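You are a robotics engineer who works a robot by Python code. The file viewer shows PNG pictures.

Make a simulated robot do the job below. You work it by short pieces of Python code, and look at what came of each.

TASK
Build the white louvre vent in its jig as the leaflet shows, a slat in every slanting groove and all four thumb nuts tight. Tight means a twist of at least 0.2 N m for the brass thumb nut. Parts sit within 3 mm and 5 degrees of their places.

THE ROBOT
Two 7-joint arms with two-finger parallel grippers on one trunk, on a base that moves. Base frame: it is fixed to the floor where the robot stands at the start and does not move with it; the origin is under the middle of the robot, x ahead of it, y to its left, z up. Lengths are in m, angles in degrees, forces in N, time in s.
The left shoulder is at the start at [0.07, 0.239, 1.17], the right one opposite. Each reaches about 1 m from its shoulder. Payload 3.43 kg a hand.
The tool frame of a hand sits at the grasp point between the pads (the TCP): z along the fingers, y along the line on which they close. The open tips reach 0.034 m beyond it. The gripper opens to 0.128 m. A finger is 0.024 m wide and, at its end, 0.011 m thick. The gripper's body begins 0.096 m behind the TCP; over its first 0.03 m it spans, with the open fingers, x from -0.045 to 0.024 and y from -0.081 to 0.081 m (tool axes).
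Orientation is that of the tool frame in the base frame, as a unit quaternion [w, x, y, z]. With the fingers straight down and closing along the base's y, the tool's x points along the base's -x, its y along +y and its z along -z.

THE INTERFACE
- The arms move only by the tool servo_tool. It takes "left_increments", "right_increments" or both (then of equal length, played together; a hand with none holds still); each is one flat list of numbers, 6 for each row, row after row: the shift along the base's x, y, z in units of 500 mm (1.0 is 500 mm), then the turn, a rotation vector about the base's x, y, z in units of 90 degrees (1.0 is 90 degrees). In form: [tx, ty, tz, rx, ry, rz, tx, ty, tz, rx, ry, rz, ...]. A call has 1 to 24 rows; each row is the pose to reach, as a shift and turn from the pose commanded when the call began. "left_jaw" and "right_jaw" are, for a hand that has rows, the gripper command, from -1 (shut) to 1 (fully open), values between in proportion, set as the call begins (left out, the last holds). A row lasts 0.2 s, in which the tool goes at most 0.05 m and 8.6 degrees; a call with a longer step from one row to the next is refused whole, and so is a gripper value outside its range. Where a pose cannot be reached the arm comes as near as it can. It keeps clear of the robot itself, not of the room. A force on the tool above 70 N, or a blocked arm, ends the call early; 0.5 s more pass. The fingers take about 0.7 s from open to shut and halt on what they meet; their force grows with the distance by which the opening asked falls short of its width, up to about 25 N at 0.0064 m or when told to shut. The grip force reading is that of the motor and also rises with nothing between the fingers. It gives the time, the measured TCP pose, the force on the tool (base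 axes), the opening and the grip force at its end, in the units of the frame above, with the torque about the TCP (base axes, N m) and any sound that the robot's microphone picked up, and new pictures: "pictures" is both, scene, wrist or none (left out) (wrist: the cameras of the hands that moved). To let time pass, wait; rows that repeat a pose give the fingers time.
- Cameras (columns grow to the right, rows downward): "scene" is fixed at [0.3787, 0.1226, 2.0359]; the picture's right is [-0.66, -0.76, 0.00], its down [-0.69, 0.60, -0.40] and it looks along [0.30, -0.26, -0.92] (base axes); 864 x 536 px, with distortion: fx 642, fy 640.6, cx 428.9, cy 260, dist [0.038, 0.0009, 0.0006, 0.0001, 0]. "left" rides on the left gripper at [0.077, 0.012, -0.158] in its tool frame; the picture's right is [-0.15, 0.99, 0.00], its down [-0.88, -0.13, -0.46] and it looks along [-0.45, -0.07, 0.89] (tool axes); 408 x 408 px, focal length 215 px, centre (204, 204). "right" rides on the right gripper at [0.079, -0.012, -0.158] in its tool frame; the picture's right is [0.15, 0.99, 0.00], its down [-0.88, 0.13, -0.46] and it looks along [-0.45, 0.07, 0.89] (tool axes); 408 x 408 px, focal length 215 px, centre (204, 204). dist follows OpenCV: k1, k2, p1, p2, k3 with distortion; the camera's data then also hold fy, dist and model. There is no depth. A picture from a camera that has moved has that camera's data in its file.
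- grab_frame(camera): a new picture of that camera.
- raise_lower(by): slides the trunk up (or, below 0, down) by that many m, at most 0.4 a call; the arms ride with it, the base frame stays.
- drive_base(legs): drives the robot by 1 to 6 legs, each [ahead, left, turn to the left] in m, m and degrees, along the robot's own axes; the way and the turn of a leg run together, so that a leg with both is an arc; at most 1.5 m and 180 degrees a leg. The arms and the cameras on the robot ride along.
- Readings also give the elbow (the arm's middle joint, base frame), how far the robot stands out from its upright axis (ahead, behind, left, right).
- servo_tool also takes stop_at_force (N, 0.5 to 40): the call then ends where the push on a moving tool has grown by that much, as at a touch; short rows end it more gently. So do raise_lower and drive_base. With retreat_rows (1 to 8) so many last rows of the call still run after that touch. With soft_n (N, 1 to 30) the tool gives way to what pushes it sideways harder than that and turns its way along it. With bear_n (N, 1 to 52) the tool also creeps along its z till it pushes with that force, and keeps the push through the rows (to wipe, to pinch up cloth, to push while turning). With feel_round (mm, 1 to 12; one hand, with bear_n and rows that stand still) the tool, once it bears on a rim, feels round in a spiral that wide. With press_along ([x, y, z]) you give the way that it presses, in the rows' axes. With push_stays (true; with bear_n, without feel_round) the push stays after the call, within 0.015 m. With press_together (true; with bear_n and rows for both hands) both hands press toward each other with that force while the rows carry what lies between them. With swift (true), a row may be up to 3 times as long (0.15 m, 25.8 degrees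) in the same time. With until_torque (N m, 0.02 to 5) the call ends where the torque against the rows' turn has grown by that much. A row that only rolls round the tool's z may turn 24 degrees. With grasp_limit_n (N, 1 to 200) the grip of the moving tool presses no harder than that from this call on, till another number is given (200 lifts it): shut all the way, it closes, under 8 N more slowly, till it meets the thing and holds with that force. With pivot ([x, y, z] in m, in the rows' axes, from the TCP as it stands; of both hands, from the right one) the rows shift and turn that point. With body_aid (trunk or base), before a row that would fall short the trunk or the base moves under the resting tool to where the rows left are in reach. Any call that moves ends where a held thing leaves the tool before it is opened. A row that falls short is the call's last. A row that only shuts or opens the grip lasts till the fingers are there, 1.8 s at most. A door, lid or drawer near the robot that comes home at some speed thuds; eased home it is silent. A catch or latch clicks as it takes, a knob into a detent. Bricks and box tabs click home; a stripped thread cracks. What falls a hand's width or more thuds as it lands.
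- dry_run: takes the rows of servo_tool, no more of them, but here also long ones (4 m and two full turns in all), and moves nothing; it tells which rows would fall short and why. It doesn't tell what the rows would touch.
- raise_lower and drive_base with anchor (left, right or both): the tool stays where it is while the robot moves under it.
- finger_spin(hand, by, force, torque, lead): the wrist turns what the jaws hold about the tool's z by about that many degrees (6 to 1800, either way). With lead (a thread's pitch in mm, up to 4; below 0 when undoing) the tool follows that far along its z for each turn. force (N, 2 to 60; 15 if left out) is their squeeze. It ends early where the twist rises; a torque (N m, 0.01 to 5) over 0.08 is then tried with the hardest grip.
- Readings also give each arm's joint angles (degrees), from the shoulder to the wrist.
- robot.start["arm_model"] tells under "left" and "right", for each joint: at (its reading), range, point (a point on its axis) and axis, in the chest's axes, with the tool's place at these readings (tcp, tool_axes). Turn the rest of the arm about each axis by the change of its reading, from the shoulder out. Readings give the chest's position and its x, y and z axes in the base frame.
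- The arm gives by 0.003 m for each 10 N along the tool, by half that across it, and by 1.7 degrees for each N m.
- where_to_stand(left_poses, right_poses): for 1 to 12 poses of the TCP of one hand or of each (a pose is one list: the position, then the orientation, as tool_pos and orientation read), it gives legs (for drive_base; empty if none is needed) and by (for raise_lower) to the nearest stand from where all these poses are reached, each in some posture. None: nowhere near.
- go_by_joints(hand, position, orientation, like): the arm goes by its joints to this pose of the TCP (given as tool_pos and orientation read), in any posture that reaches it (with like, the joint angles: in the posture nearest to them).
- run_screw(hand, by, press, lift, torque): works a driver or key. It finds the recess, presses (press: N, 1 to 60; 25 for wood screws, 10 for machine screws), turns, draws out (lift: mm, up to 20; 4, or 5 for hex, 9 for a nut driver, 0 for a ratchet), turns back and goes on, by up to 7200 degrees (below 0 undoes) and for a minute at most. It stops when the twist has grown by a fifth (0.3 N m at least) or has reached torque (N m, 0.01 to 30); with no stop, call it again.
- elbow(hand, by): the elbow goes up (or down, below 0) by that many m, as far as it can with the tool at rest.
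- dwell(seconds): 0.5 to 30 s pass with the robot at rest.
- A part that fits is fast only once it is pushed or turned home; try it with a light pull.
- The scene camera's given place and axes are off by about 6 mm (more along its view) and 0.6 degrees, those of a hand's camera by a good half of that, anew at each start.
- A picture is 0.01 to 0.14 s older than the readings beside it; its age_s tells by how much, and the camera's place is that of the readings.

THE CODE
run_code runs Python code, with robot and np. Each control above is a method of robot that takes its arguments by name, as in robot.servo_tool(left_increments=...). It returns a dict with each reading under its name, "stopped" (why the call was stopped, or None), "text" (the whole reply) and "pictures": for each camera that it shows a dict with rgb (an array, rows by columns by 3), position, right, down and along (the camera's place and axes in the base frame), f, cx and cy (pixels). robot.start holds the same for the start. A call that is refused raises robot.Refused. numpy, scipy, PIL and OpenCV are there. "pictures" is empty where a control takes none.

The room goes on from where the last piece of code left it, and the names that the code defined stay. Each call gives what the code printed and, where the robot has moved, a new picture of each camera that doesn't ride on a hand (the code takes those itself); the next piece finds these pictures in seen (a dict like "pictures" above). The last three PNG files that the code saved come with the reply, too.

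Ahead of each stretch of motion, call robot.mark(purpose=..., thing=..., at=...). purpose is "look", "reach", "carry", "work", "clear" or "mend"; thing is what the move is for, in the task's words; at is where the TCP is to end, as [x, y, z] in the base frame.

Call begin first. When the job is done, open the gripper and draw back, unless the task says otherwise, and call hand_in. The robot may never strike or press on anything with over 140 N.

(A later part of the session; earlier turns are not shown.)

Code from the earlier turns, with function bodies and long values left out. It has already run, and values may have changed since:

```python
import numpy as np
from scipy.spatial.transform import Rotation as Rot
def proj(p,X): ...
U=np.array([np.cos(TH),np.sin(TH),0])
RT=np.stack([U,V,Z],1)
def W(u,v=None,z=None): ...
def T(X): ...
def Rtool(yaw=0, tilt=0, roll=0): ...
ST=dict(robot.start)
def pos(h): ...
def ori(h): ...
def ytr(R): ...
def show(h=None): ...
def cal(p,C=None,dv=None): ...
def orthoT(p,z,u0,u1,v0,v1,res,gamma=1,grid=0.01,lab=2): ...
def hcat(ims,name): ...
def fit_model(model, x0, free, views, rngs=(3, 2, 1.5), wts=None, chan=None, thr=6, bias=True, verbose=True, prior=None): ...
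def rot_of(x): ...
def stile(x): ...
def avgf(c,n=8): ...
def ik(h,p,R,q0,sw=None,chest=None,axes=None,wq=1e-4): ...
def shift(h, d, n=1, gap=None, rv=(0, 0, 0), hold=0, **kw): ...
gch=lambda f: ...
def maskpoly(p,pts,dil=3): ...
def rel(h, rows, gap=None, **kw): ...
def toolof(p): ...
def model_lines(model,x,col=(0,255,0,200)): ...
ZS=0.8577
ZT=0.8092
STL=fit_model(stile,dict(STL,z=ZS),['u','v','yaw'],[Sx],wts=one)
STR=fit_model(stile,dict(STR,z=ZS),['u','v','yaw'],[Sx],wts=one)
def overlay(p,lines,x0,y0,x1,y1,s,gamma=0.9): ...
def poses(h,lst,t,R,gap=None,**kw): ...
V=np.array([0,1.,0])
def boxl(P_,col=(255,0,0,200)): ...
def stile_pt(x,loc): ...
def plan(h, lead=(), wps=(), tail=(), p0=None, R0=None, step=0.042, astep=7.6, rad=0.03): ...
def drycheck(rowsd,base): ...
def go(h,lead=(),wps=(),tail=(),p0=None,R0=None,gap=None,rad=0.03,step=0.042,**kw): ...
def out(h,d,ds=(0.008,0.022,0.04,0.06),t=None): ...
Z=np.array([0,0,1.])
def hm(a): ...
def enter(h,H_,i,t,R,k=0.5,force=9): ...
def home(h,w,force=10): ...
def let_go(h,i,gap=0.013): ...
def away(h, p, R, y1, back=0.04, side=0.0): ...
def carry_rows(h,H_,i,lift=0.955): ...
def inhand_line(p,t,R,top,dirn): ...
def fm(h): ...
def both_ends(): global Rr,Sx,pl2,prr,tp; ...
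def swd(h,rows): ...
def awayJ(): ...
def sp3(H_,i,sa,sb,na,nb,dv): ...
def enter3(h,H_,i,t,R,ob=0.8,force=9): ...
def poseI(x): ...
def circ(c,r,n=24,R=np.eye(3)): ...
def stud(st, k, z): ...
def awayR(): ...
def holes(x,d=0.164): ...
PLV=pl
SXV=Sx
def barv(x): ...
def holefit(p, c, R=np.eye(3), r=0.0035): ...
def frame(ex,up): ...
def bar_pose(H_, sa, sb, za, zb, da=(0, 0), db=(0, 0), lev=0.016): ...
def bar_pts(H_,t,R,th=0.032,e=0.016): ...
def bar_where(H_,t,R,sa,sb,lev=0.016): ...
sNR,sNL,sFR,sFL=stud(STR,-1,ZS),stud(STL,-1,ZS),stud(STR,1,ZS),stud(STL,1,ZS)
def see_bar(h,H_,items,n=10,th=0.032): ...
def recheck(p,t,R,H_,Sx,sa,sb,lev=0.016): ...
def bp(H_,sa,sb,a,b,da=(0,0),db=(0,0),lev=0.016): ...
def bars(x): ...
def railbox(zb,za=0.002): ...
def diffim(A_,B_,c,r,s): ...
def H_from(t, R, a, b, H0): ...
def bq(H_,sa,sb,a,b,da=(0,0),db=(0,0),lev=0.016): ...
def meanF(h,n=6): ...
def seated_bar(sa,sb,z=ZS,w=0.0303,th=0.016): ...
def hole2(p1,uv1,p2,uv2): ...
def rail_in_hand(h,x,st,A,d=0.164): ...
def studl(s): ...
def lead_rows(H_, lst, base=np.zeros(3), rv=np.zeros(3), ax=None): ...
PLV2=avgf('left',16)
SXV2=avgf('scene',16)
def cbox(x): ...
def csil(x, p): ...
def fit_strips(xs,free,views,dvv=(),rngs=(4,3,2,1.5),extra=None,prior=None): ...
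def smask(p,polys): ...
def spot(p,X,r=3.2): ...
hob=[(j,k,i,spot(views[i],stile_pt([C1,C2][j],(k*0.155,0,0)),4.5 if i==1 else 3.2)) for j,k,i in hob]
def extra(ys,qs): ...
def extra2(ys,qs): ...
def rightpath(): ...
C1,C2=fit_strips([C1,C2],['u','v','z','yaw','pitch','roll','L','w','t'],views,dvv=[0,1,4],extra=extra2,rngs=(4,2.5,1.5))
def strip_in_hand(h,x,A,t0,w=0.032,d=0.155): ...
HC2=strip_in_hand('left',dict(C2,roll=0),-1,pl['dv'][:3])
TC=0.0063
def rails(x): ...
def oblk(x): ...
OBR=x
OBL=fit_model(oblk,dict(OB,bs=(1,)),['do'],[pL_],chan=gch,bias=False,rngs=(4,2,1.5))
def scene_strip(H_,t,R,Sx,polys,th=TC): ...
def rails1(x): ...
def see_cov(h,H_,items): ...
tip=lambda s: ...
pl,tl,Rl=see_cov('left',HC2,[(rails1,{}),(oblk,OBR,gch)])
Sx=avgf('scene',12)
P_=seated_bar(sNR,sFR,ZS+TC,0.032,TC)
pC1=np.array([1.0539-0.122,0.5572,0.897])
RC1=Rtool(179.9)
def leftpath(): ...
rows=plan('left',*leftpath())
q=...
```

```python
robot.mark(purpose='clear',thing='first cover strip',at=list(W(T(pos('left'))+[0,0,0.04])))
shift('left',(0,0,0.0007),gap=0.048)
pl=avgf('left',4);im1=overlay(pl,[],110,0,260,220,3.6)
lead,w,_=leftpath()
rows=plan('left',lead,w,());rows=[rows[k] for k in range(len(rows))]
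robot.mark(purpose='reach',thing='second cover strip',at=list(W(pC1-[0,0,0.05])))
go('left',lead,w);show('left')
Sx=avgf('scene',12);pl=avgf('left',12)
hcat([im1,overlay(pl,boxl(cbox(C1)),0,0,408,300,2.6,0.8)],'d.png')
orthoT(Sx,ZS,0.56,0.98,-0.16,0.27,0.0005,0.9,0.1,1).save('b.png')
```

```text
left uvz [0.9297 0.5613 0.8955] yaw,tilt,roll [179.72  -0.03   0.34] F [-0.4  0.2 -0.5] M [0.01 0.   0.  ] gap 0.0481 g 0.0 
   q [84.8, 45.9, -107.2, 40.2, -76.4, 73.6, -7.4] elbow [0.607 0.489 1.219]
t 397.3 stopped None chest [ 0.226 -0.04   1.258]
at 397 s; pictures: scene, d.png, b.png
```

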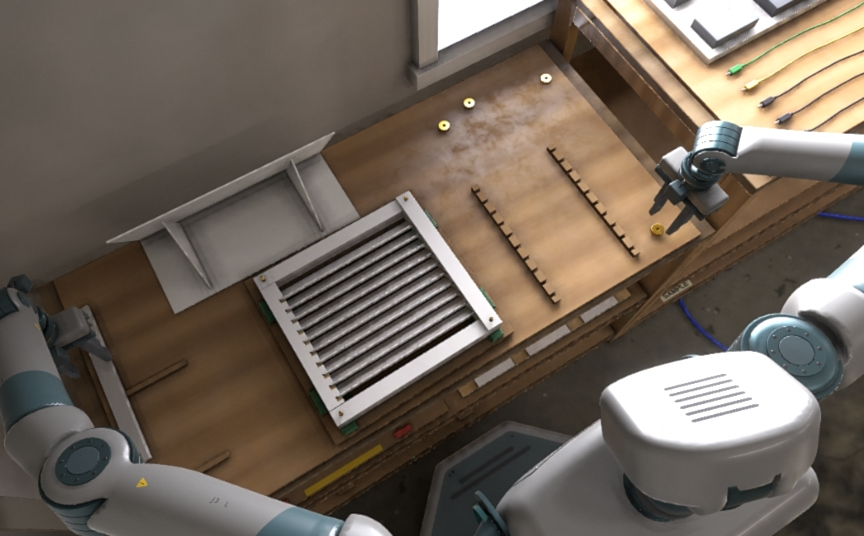

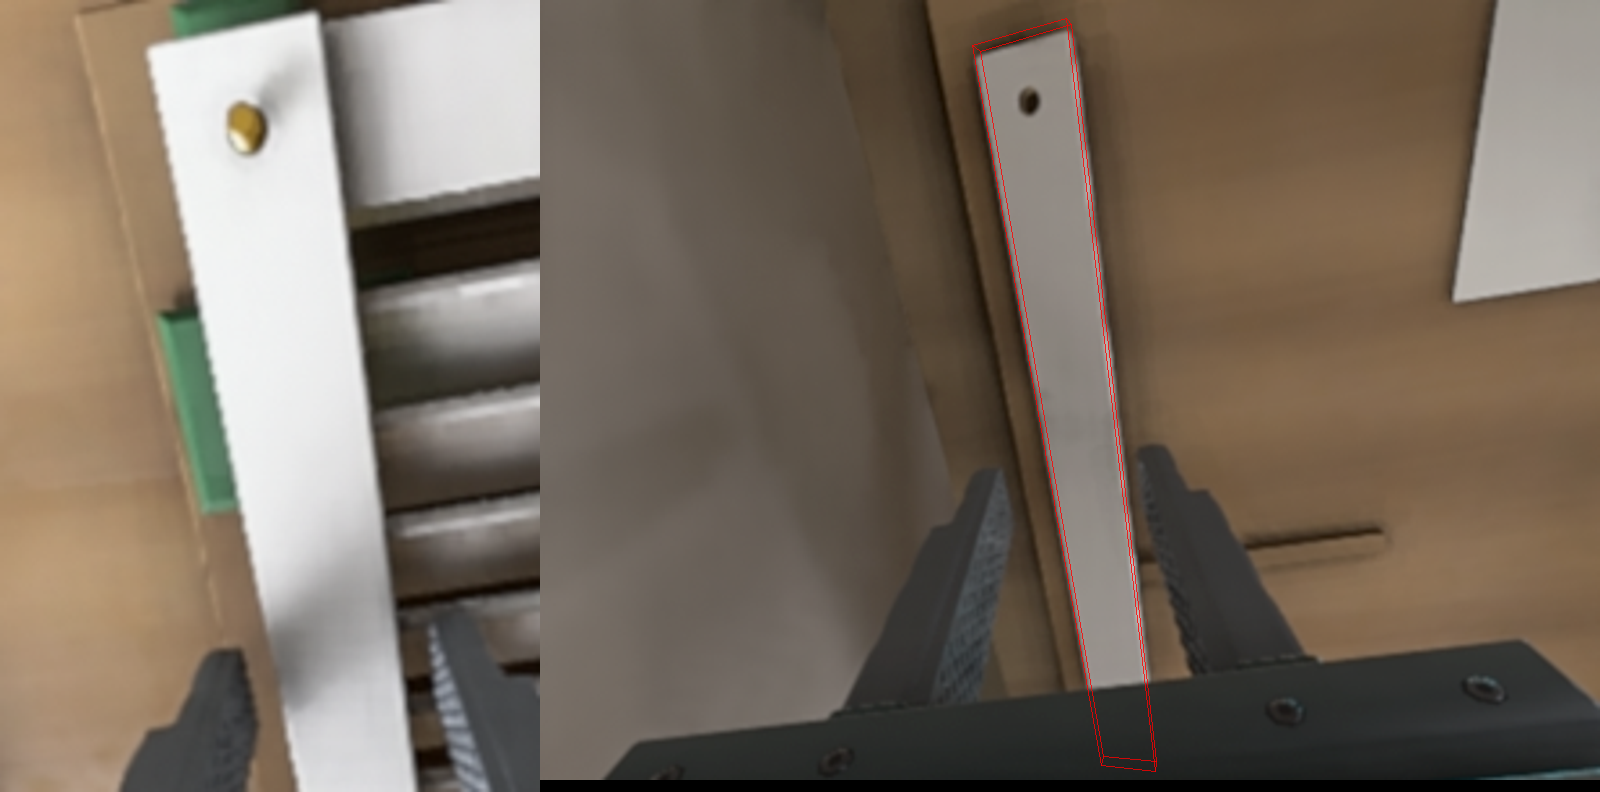

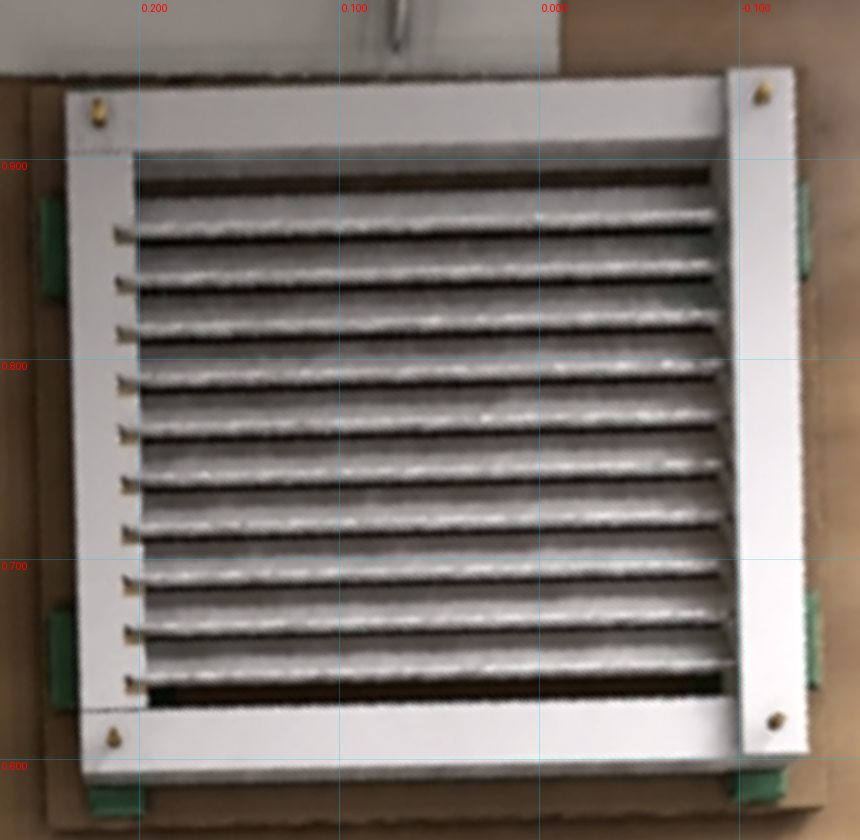

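```python
SXV3=Sx;PLV4=pl
# height of the placed strip from the scene, its holes being on the studs
c=(sNR+sFR)/2+0.001*U-0.00015*V
x=dict(u=c[0],v=c[1],z=ZS+TC,yaw=STR['yaw']-180,pitch=0,roll=0,L=0.340,w=0.032,t=TC);Sx['mask']=np.zeros((536,864),bool)
def m(x): sg=csil(x,Sx);return [sg[1],sg[2]],np.array([x['u'],x['v'],x['z']]),rot_of(x)
x=fit_model(m,x,['z','pitch'],[Sx],rngs=(2,1.5),bias=False);print([round((stile_pt(x,(k*0.155,0,0))[2]-ZS)*1e3,1) for k in(-1,1)])
pl['dv']=np.r_[W([-0.003,0,0]),0,0,0];views=[PLV,PLV2,SXV,SXV2,pl];hob=[h_ for h_ in hob if h_[2]<4]
hob.append((0,1,4,spot(pl,stile_pt(C1,(0.155,0,0)),4.5)))
m0=pl['mask'].copy();pl['mask']=m0|maskpoly(pl,cbox(C2),12)
C1,C2=fit_strips([C1,C2],['u','v','z','yaw','pitch','roll','L','w','t'],views,dvv=[0,1,4],extra=extra2,rngs=(3,2,1.5));pl['mask']=m0
tl,Rl=toolof(pl);print(T(tl).round(4),ytr(Rl),cbox(C1).round(4))
edge=W(np.stack([np.linspace(0.85,1.08,20),np.full(20,0.585),np.full(20,ZT)],1))
overlay(pl,boxl(cbox(C1))+[(edge,(0,255,0,200))],120,0,300,280,3.6,0.8).save('c.png')
```

```text
{'z': 0.8661, 'pitch': -0.31} bias [0.] n [76] med 0.08
[np.float64(7.6), np.float64(9.3)]
dv [ 2.9 -0.  -0.5]
dv [-1.2 -0.2 -1.6]
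dv [-5.   0.5 -0.2]
{'u': 0.8989, 'v': 0.5579, 'z': 0.8198, 'yaw': -0.0893, 'pitch': 0.0124, 'roll': -14.2147, 'L': 0.3398, 'w': 0.0323, 't': 0.0066}
{'u': 0.9304, 'v': 0.4485, 'z': 0.8224, 'yaw': -1.4491, 'pitch': 2.1146, 'roll': -0.8905, 'L': 0.3398, 'w': 0.0323, 't': 0.0066}
bias [ 0.2   0.19 -0.02 -0.03  0.23] [[73, 101, 75, 81, 104], [94, 94, 69, 84, 0]] 0.06976221983344448
[0.9242 0.5616 0.896 ] [179.8   -0.11   0.36] [[1.0689 0.5733 0.8158]
 [1.0688 0.542  0.8238]
 [1.0688 0.5717 0.8094]
 [1.0688 0.5404 0.8173]
 [0.7291 0.5738 0.8159]
 [0.729  0.5426 0.8238]
 [0.729  0.5722 0.8095]
 [0.729  0.5409 0.8174]]
at 397 s; pictures: c.png
```

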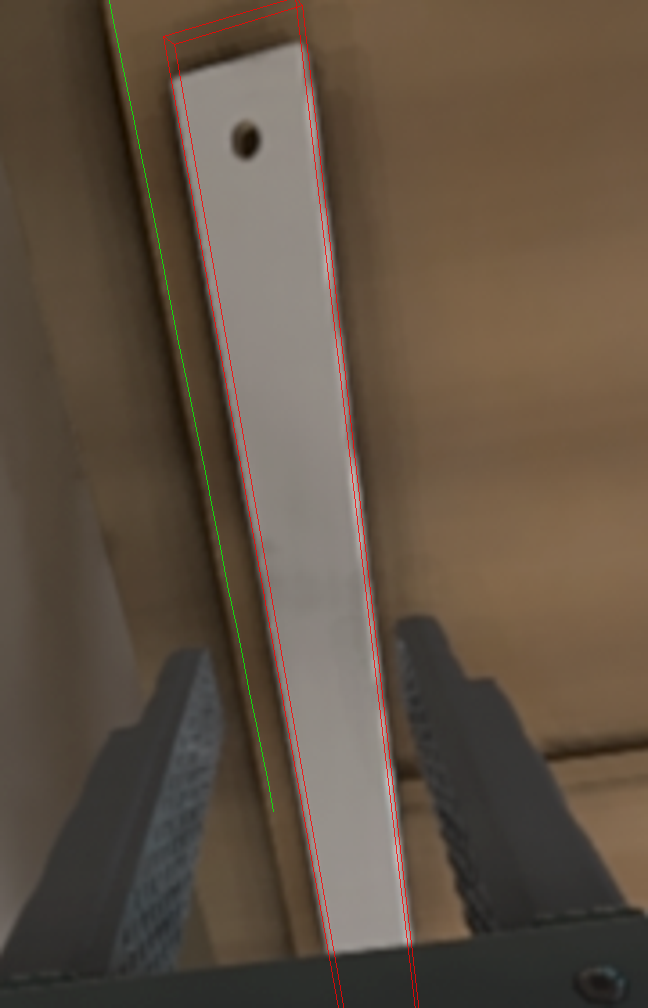

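```python
pl['dv']=np.r_[W([0.004,0.0005,0]),0,0,0];hob=[h_ for h_ in hob if h_[2]<4]
hob.append((0,1,4,spot(pl,stile_pt(C1,(0.155,0,0)),4.5)))
pl['mask']=m0|maskpoly(pl,cbox(C2),12)
C1,C2=fit_strips([C1,C2],['u','v','z','yaw','pitch','roll','L','w','t'],views,dvv=[0,1,4],extra=extra2,rngs=(3,2,1.5));pl['mask']=m0
tl,Rl=toolof(pl);print(T(tl).round(4),ytr(Rl),T(pos('left')).round(4))
overlay(pl,boxl(cbox(C1))+[(edge,(0,255,0,200))],120,0,300,280,3.6,0.8).save('d.png')
```

```text
dv [ 2.9 -0.  -0.6]
dv [-1.1 -0.1 -1.6]
dv [ 3.1  0.5 -0.5]
{'u': 0.899, 'v': 0.5579, 'z': 0.8197, 'yaw': -0.0907, 'pitch': 0.0119, 'roll': -13.9094, 'L': 0.3401, 'w': 0.0324, 't': 0.0065}
{'u': 0.9305, 'v': 0.4485, 'z': 0.8222, 'yaw': -1.4513, 'pitch': 2.1251, 'roll': -0.7129, 'L': 0.3401, 'w': 0.0324, 't': 0.0065}
bias [ 0.16  0.13 -0.05 -0.07  0.18] [[73, 101, 75, 81, 111], [94, 93, 69, 84, 0]] 0.07137058121214751
[0.9324 0.5617 0.8957] [179.8   -0.1    0.35] [0.9297 0.5613 0.8955]
at 397 s; pictures: d.png
```

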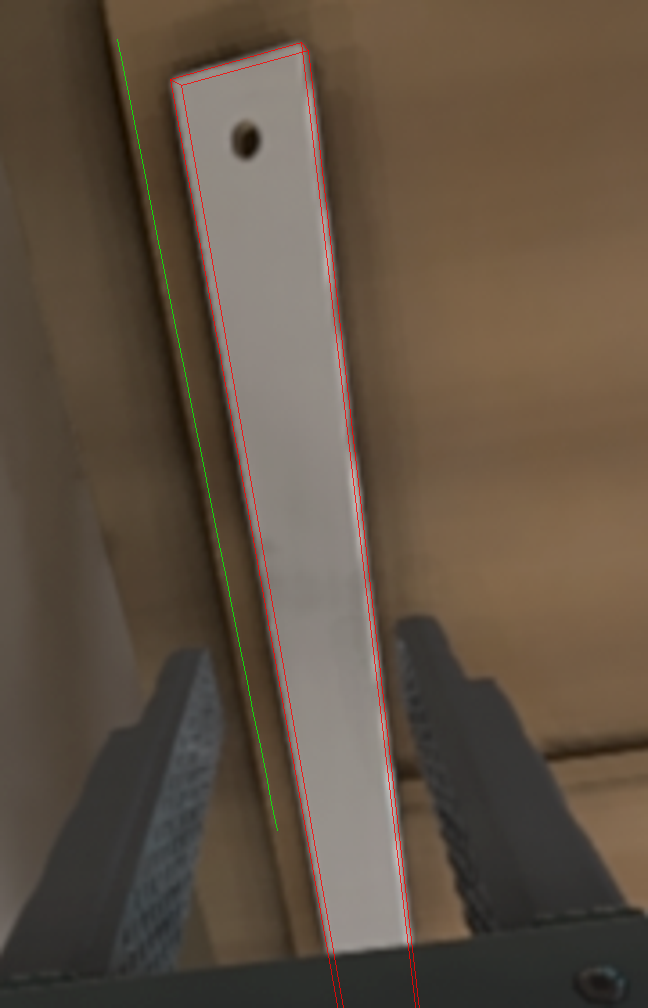

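```python
pgC1=np.array([1.054-0.121,0.5571,0.8462]);RgC1=Rtool(179.9);t_=T(tl)
poses('left',[(pgC1+(t_-pgC1)*[g,g,f],RgC1) for f,g in((0.9,0.5),(0.7,0.1),(0.48,0),(0.28,0),(0.13,0),(0.04,0),(0,0))],tl,Rl,gap=0.045,stop_at_force=3);show('left')
p=avgf('left',10);p['dv']=pl['dv'].copy();t,R=toolof(p);print(T(t).round(4))
def cs(x): return csil(x,p),np.array([x['u'],x['v'],x['z']]),rot_of(x)
x=fit_model(cs,C1,['u','v','z'],[p],rngs=(4,2.5,1.5),prior={'z':(C1['z'],0.002)});print('corners in tool frame',((W(cbox(x)[:4])-t)@R).round(4))
overlay(p,boxl(cbox(x)),90,0,330,260,3.6,0.8).save('c.png')
```

```text
left uvz [0.9321 0.5551 0.8463] yaw,tilt,roll [179.72  -0.14   0.33] F [ 0.3 -0.5 -0.1] M [-0.01  0.02 -0.01] gap 0.0451 g 0.1 
   q [79.5, 42.7, -106.0, 34.7, -75.4, 70.4, -9.8] elbow [0.622 0.47  1.187]
t 400.6 stopped None chest [ 0.226 -0.04   1.258]
[0.9355 0.5553 0.8465]
{'u': -18253.5662, 'v': 31.5552, 'z': 0.8197} bias [0.] n [0] med 0.0
corners in tool frame [[-18254.1349     72.5435     53.6816]
 [-18254.1348     72.5749     53.6736]
 [-18254.1348     72.5451     53.6879]
 [-18254.1347     72.5765     53.6799]]
at 401 s; pictures: scene, c.png
```

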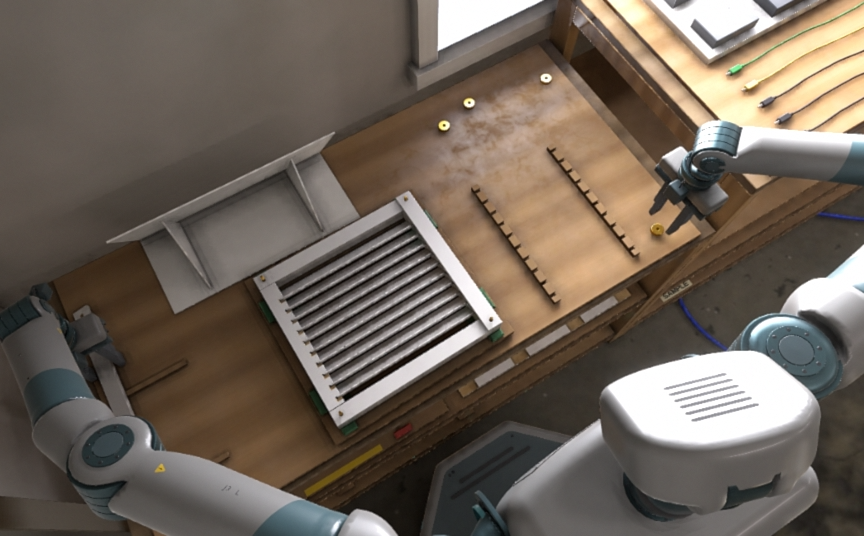

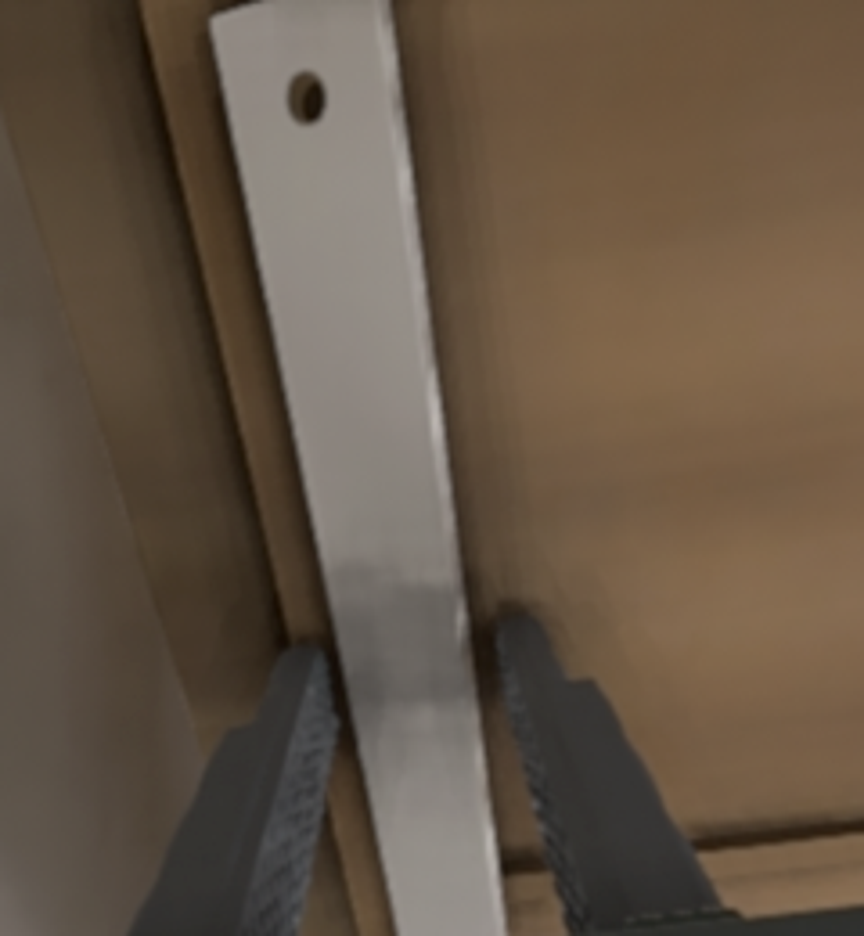

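```python
x=fit_model(cs,C1,['v','z'],[p],rngs=(4,2.5,1.5),prior={'z':(C1['z'],0.002)});print('corners in tool frame',((W(cbox(x)[:4])-t)@R).round(4))
cy=((W(stile_pt(x,(0.035,0,-0.0032)))-t)@R);print(cy)
```

```text
{'v': 0.5571, 'z': 0.8205} bias [0.04] n [82] med 0.11
corners in tool frame [[ 0.1335 -0.0178  0.0296]
 [ 0.1336  0.0136  0.0216]
 [ 0.1335 -0.0162  0.0359]
 [ 0.1336  0.0152  0.028 ]]
[-0.00145911 -0.00078846  0.02908238]
at 401 s; pictures: none, as the robot has not moved
```

```python
shift('left',(0,0.0008,-0.0006),gap=0);show('left')
p=avgf('left',14);p['dv']=pl['dv'].copy();t,R=toolof(p);print(T(t).round(4),ytr(R))
def strip_fit(p,x,A,free,prior):
    # outline plus hole, one picture
    for it in range(3):
        c,r,m=holefit(p,stile_pt(x,(A*0.155,0,0)),rot_of(x),0.0037);d=(c-stile_pt(x,(A*0.155,0,0)))@rot_of(x)
        x=dict(x);x['u']+=d[0]*rot_of(x)[0,0];x['v']+=d[0]*rot_of(x)[1,0]
        x=fit_model(lambda x:(csil(x,p),np.array([x['u'],x['v'],x['z']]),rot_of(x)),x,free,[p],rngs=(3,1.5),prior=prior,verbose=it==2)
    c,r,m=holefit(p,stile_pt(x,(A*0.155,0,0)),rot_of(x),0.0037);print('hole off the axis mm',((c-stile_pt(x,(A*0.155,0,0)))@rot_of(x)*1e3).round(2),r,m);return x
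x=strip_fit(p,dict(C1,w=0.032,t=0.0063),1,['v','z','yaw','roll'],{'z':(0.8205,0.001),'roll':(-14,2)})
def H_strip(x,t,R,A): return dict(A=(W(stile_pt(x,(A*0.155,0,0)))-t)@R,B=(W(stile_pt(x,(-A*0.155,0,0)))-t)@R,up=W(rot_of(x)[:,2])@R,w=0.032,mid=0.003)
HC1=H_strip(x,t,R,1);HC1['pic']=p;print(HC1['A'],HC1['B'],HC1['up'])
hcat([overlay(p,boxl(cbox(x))+[(circ(stile_pt(x,(0.155,0,0)),0.0037,R=rot_of(x)),(255,0,0,200))],120,0,270,250,4,0.8),overlay(p,[],120,0,270,250,4,0.8)],'d.png')
```

```text
left uvz [0.9322 0.5559 0.8464] yaw,tilt,roll [179.94  -0.1   -0.12] F [0.4 0.7 0.6] M [ 0.07 -0.04  0.01] gap 0.0322 g 25.3 
   q [79.2, 42.3, -105.6, 33.2, -74.8, 71.0, -10.9] elbow [0.621 0.465 1.188]
t 401.7 stopped None chest [ 0.226 -0.04   1.258]
[0.9353 0.5571 0.8465] [179.77  -0.35   0.02]
{'v': 0.5578, 'z': 0.8221, 'yaw': -0.33, 'roll': -13.1} bias [0.08] n [55] med 0.05
hole off the axis mm [ 0.    0.41 -0.  ] 0.0037261624035929966 0.07385306484030113
[ 0.1192186  -0.0001618   0.02373517] [-0.19077558 -0.00073549  0.02554537] [-0.00526695 -0.22697097 -0.97388728]
at 402 s; pictures: scene, d.png
```

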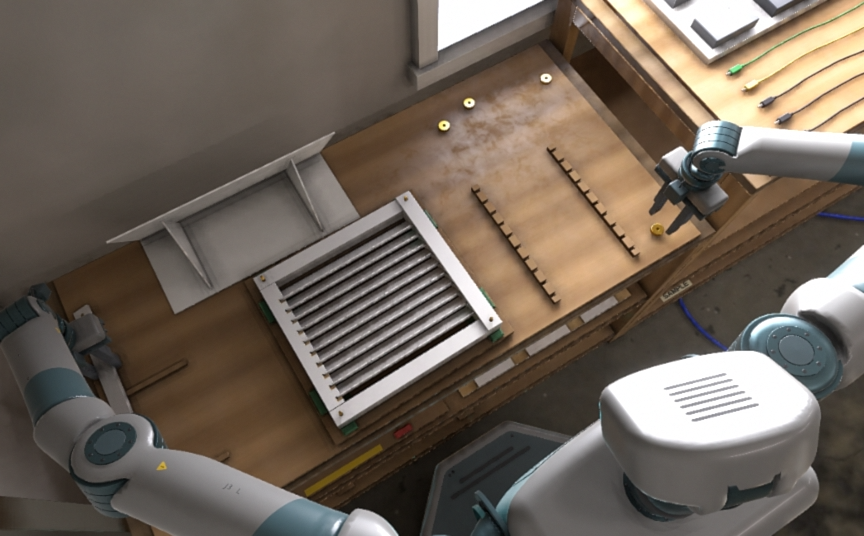

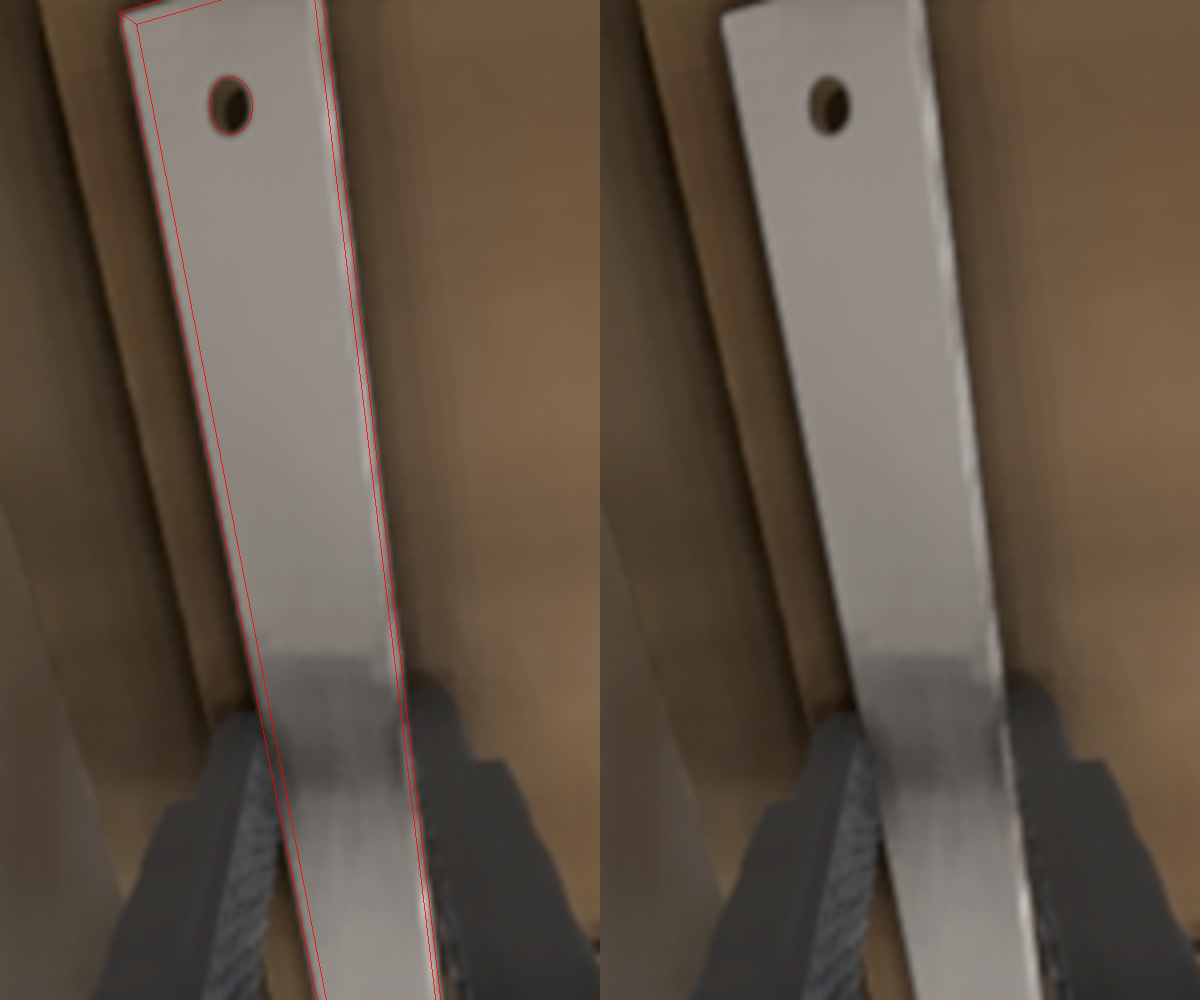

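```python
robot.mark(purpose='carry',thing='second cover strip',at=list(W(bq(HC1,sFL,sNL,7,7,lev=TC)[0])))
rel('left',[((0,0,k),(0,0,0)) for k in(0.004,0.012)]);show('left')
p=avgf('left',14);p['dv']=pl['dv'].copy();t,R=toolof(p);print(T(t).round(4),ytr(R))
def x_from(H_,t,R,A):
    F=RT.T@R@frame(A*(H_['A']-H_['B']),H_['up']);c=T(t+R@(H_['A']+H_['B'])/2);y,pi,ro=Rot.from_matrix(F).as_euler('ZYX',degrees=True)
    return dict(u=c[0],v=c[1],z=c[2],yaw=y,pitch=pi,roll=ro,L=0.340,w=0.032,t=TC)
x0=x_from(HC1,t,R,1);x=strip_fit(p,x0,1,['v','z','yaw','roll'],{'z':(x0['z'],0.001),'roll':(x0['roll'],2)})
H_=H_strip(x,t,R,1);print(H_['A'],H_['B'],H_['up'])
hcat([overlay(HC1['pic'],[],120,0,270,250,4,0.8),overlay(p,boxl(cbox(x0)),120,0,270,250,4,0.8)],'c.png')
```

```text
left uvz [0.9338 0.5544 0.8567] yaw,tilt,roll [179.94  -0.22  -0.13] F [ 0.5 -0.5 -1.6] M [ 0.01 -0.03  0.  ] gap 0.0322 g 25.1 
   q [80.6, 43.3, -105.9, 35.7, -75.5, 71.5, -9.4] elbow [0.618 0.473 1.196]
t 402.6 stopped None chest [ 0.226 -0.04   1.258]
[0.9351 0.5547 0.8581] [179.67  -0.43  -0.02]
{'v': 0.5553, 'z': 0.834, 'yaw': -0.4, 'roll': -12.79} bias [0.05] n [54] med 0.06
hole off the axis mm [-0.    0.43 -0.  ] 0.003718878940533291 0.07644349040381221
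[ 0.11912994 -0.00012422  0.02337297] [-0.19086431 -0.00061466  0.02519633] [-0.00538674 -0.220998   -0.97525938]
at 403 s; pictures: scene, c.png
```

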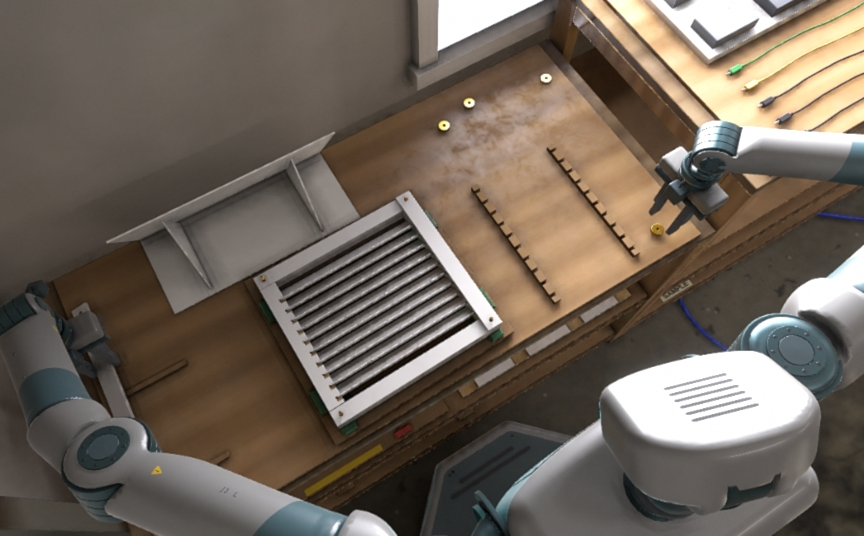

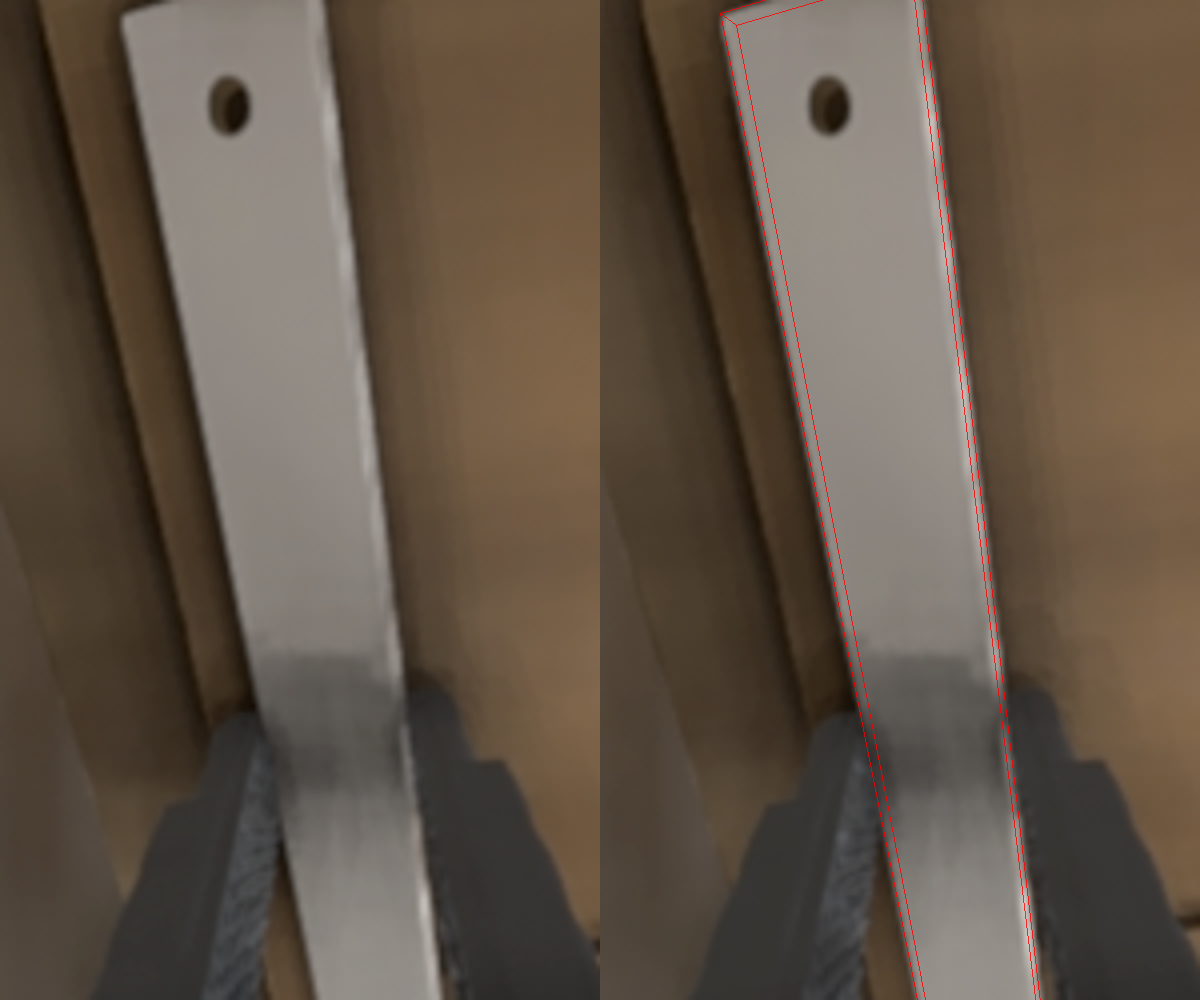

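```python
HC1['A']=np.array([0.1193,-0.0005,0.0245]);HC1['B']=np.array([-0.1907,-0.0011,0.0260]);HC1['up']=frame(HC1['A']-HC1['B'],np.array([0,-np.sin(np.radians(14)),-np.cos(np.radians(14))]))[:,2]
p,R=bp(HC1,sFL,sNL,12,16,lev=TC);print(p,ytr(R))
t_=T(pos('left'));lead=out('left',Z,(0.012,0.032,0.056))
w=[(t_+[-0.014,-0.008,0.082],Rtool(180,0,2)),(np.array([0.835,0.475,0.948]),Rtool(182,0,8)),(np.array([0.805,0.37,0.95]),Rtool(182,0,12)),(p+[0.002,0.03,0.028],R),(p+[0,0.002,0.016],R)]
tail=[(p+[0,0,0.006],R),(p,R)]
rows=plan('left',lead,w,tail,rad=0.025);q=np.array(ST['left_joint angles']);worst=0;elv=0
for p_,R_ in rows:
    P_=np.vstack([bar_pts(HC1,p_,R_,TC,0.015),T(p_+R_@[0.1,0.035,-0.158])]);q,e,el=ik('left',p_,R_,q);elv=max(elv,el[1])
    for k in range(9):
        if P_[k][1]<0.425:worst=max(worst,P_[k][0])
print(len(rows),worst,elv);assert worst<0.97 and elv<0.574
go('left',lead,w,tail,rad=0.025);show('left')
pl,tl,Rl=see_cov('left',HC1,[(stile,STL),(rails1,{})]);bar_where(HC1,tl,Rl,sFL,sNL,TC)
Sx=avgf('scene',16);P_=bar_pts(HC1,tl,Rl,TC,0.015)
hcat([overlay(pl,boxl(P_)+model_lines(stile,STL)+model_lines(rails1,{})+model_lines(oblk,OBL),60,0,408,270,3),overlay(Sx,boxl(P_),220,250,380,440,4.3)],'d.png')
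```

```text
[0.80026057 0.21082255 0.92039036] [-178.78   -1.31   13.98]
16 0.9546201496834339 0.556
left uvz [0.7988 0.2119 0.9222] yaw,tilt,roll [-178.69   -1.48   14.05] F [ 0.5  0.4 -0.8] M [ 0.03 -0.04 -0.03] gap 0.0322 g 25.1 
   q [95.9, 36.4, -115.2, 105.1, -95.2, 81.3, 70.4] elbow [0.653 0.431 1.28 ]
t 406.8 stopped None chest [ 0.226 -0.04   1.257]
view shift mm [ 1.2  0.4 -0.6] deg [ 0.   -0.01 -0.02] bias 0.11 n [16, 3] med 0.18
[0.79961019 0.2124492  0.92164187] [-178.56   -1.34   14.  ]
  hole A: dU -0.6 dV 2.1, mouth over tip 13.3, top over stile 38.3  hole B: dU -0.6 dV 0.9, mouth over tip 17.2, top over stile 42.2  roll -0.02
at 407 s; pictures: scene, d.png
```

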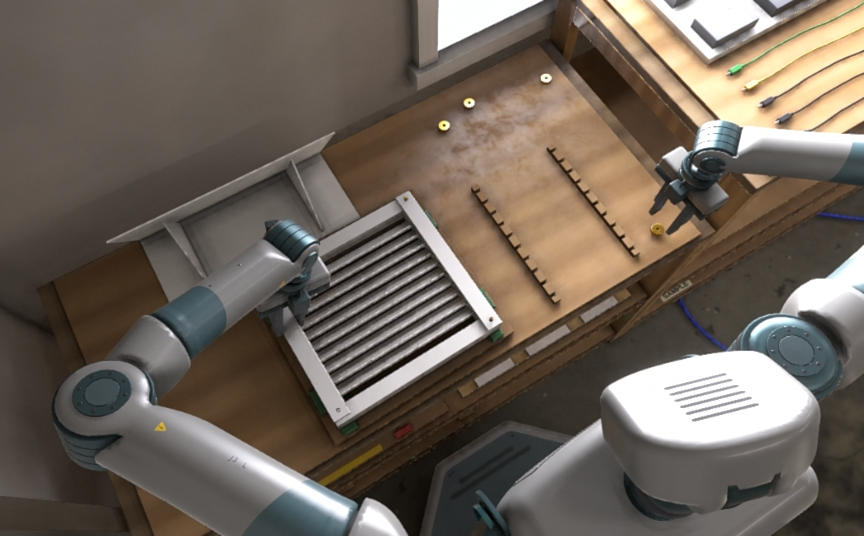

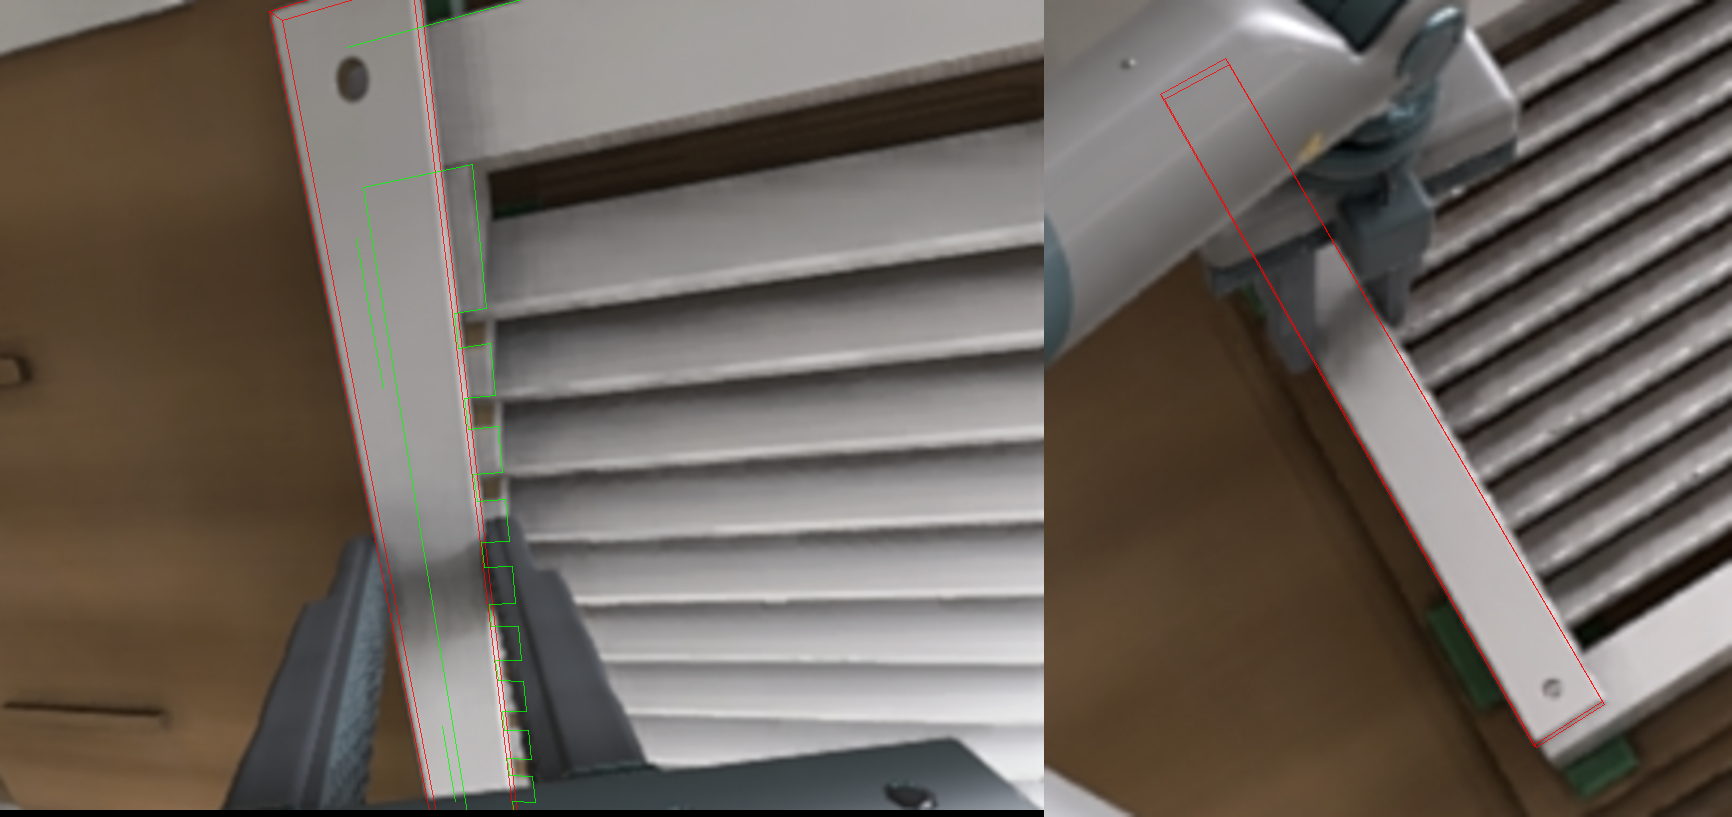

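```python
PM1=[[(200,200),(340,200),(340,300),(308,330),(275,345),(200,345)]]
def scene_strip(H_,t,R,Sx,polys,A=-1):
    x=x_from(H_,t,R,A);smask(Sx,polys)
    def m(x): return csil(x,Sx),np.array([x['u'],x['v'],x['z']]),rot_of(x)
    x2=fit_model(m,x,['u','v','yaw'],[Sx],rngs=(2,1.5),thr=10,prior={'u':(x['u'],0.003)})
    for nm,k in(('far',1),('near',-1)):
        d=stile_pt(x2,(k*0.155,0,0))-stile_pt(x,(k*0.155,0,0));e=stile_pt(x2,(k*0.155,0,-TC))-(sFL if k>0 else sNL);print('scene outline:',nm,'off model (U,V)',(d@U*1e3).round(2),(d@V*1e3).round(2),'off stud',(e@U*1e3).round(2),(e@V*1e3).round(2))
    return x2
x2=scene_strip(HC1,tl,Rl,Sx,PM1,1)
c=proj(cal(Sx),W(sNL))[0].round().astype(int)
hcat([overlay(pl,model_lines(stile,STL),195,45,255,185,6,0.8),overlay(pl,[],195,45,255,185,6,0.8),overlay(Sx,boxl(cbox(x2))+[(circ(stile_pt(x2,(-0.155,0,0)),0.0037),(255,0,0,200))],c[0]-30,c[1]-40,c[0]+20,c[1]+15,15)],'c.png')
```

```text
{'u': 0.7667, 'v': 0.2167, 'yaw': 1.48} bias [0.35] n [77] med 0.08
scene outline: far off model (U,V) 3.34 -1.76 off stud 2.71 0.35
scene outline: near off model (U,V) 3.34 -1.44 off stud 2.74 -0.52
at 407 s; pictures: c.png
```

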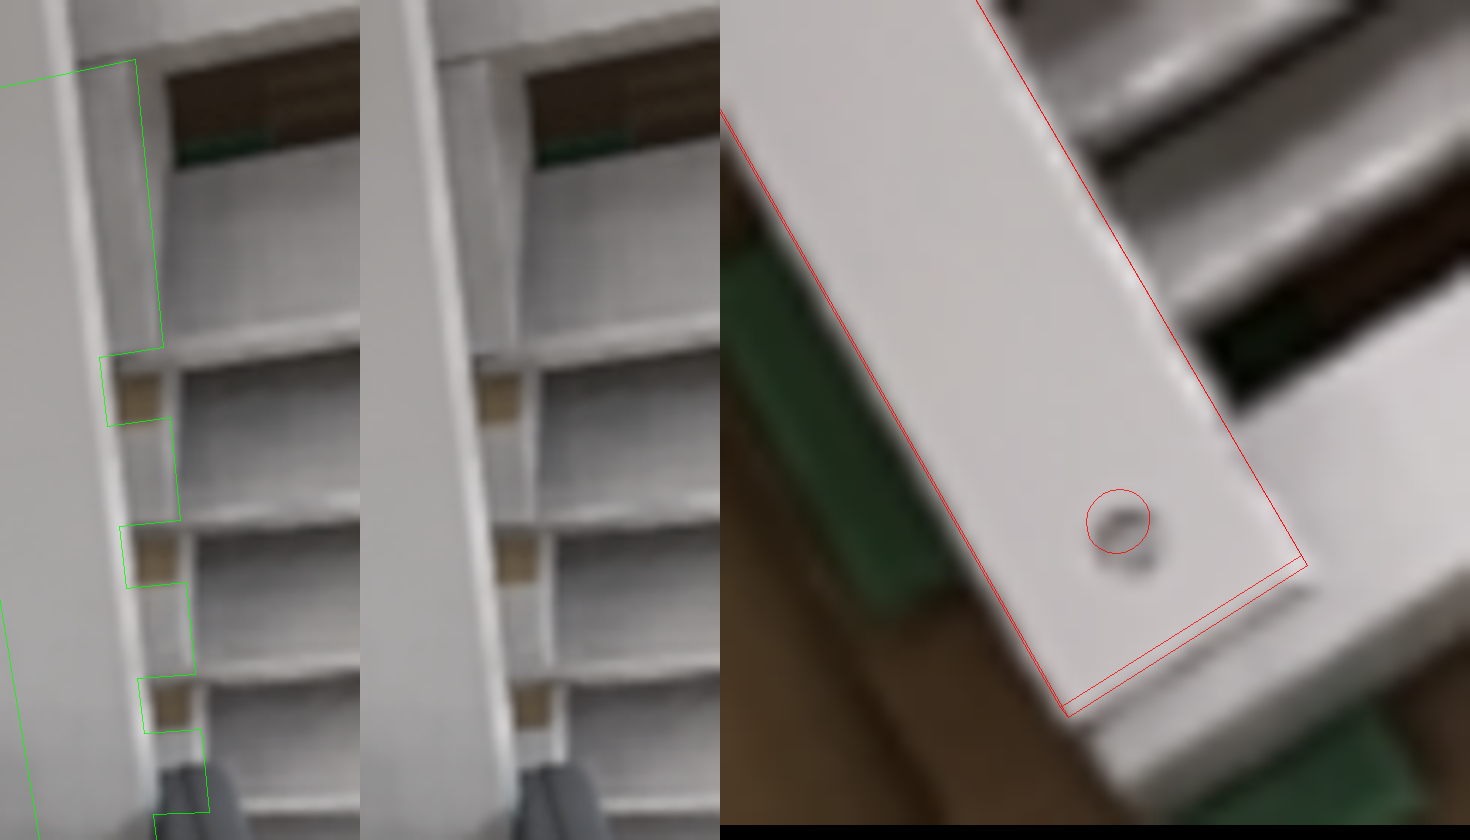

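```python
HAND='left'
rel('left',lead_rows(HC1,[(3.5,3.5),(8,8),(11,11)],base=0.0005*U-0.0005*V),stop_at_force=3);show('left')
pl,tl,Rl=see_cov('left',HC1,[(stile,STL),(rails1,{})]);bar_where(HC1,tl,Rl,sFL,sNL,TC);Sx=avgf('scene',20)
x2=scene_strip(HC1,tl,Rl,Sx,PM1,1);x0=x_from(HC1,tl,Rl,1)
cA=proj(cal(pl),tl+Rl@HC1['A'])[0].round().astype(int)
hcat([overlay(pl,tip(sFL)+[(circ(T(tl+Rl@HC1['A']),0.0037),(255,0,0,200))],cA[0]-14,cA[1]-14,cA[0]+14,cA[1]+14,20,0.7),overlay(pl,[],cA[0]-14,cA[1]-14,cA[0]+14,cA[1]+14,20,0.7),overlay(Sx,boxl(cbox(x0))+tip(sNL)+[(circ(stile_pt(x0,(-0.155,0,0)),0.0037),(255,0,0,200))],c[0]-14,c[1]-16,c[0]+14,c[1]+12,20)],'d.png')
```

```text
left uvz [0.7995 0.2105 0.9108] yaw,tilt,roll [-178.69   -1.48   14.05] F [-0.5  0.  -0.6] M [ 0.01 -0.05 -0.02] gap 0.0322 g 24.7 
   q [94.8, 36.0, -115.4, 104.3, -96.0, 80.6, 70.4] elbow [0.651 0.43  1.272]
t 407.9 stopped None chest [ 0.226 -0.04   1.257]
view shift mm [-0.  0.  0.] deg [-0. -0. -0.] bias 0.00 n [4, 0] med 0.00
[0.79897643 0.21015446 0.91100579] [-178.63   -1.43   14.04]
  hole A: dU -1.4 dV -0.2, mouth over tip 2.5, top over stile 27.5  hole B: dU -1.3 dV -1.2, mouth over tip 6.9, top over stile 31.9  roll -0.06
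{'u': 0.7627, 'v': 0.216, 'yaw': 1.56} bias [0.23] n [71] med 0.07
scene outline: far off model (U,V) 0.01 0.17 off stud -1.36 -0.07
scene outline: near off model (U,V) 0.01 -0.16 off stud -1.32 -1.35
at 408 s; pictures: scene, d.png
```

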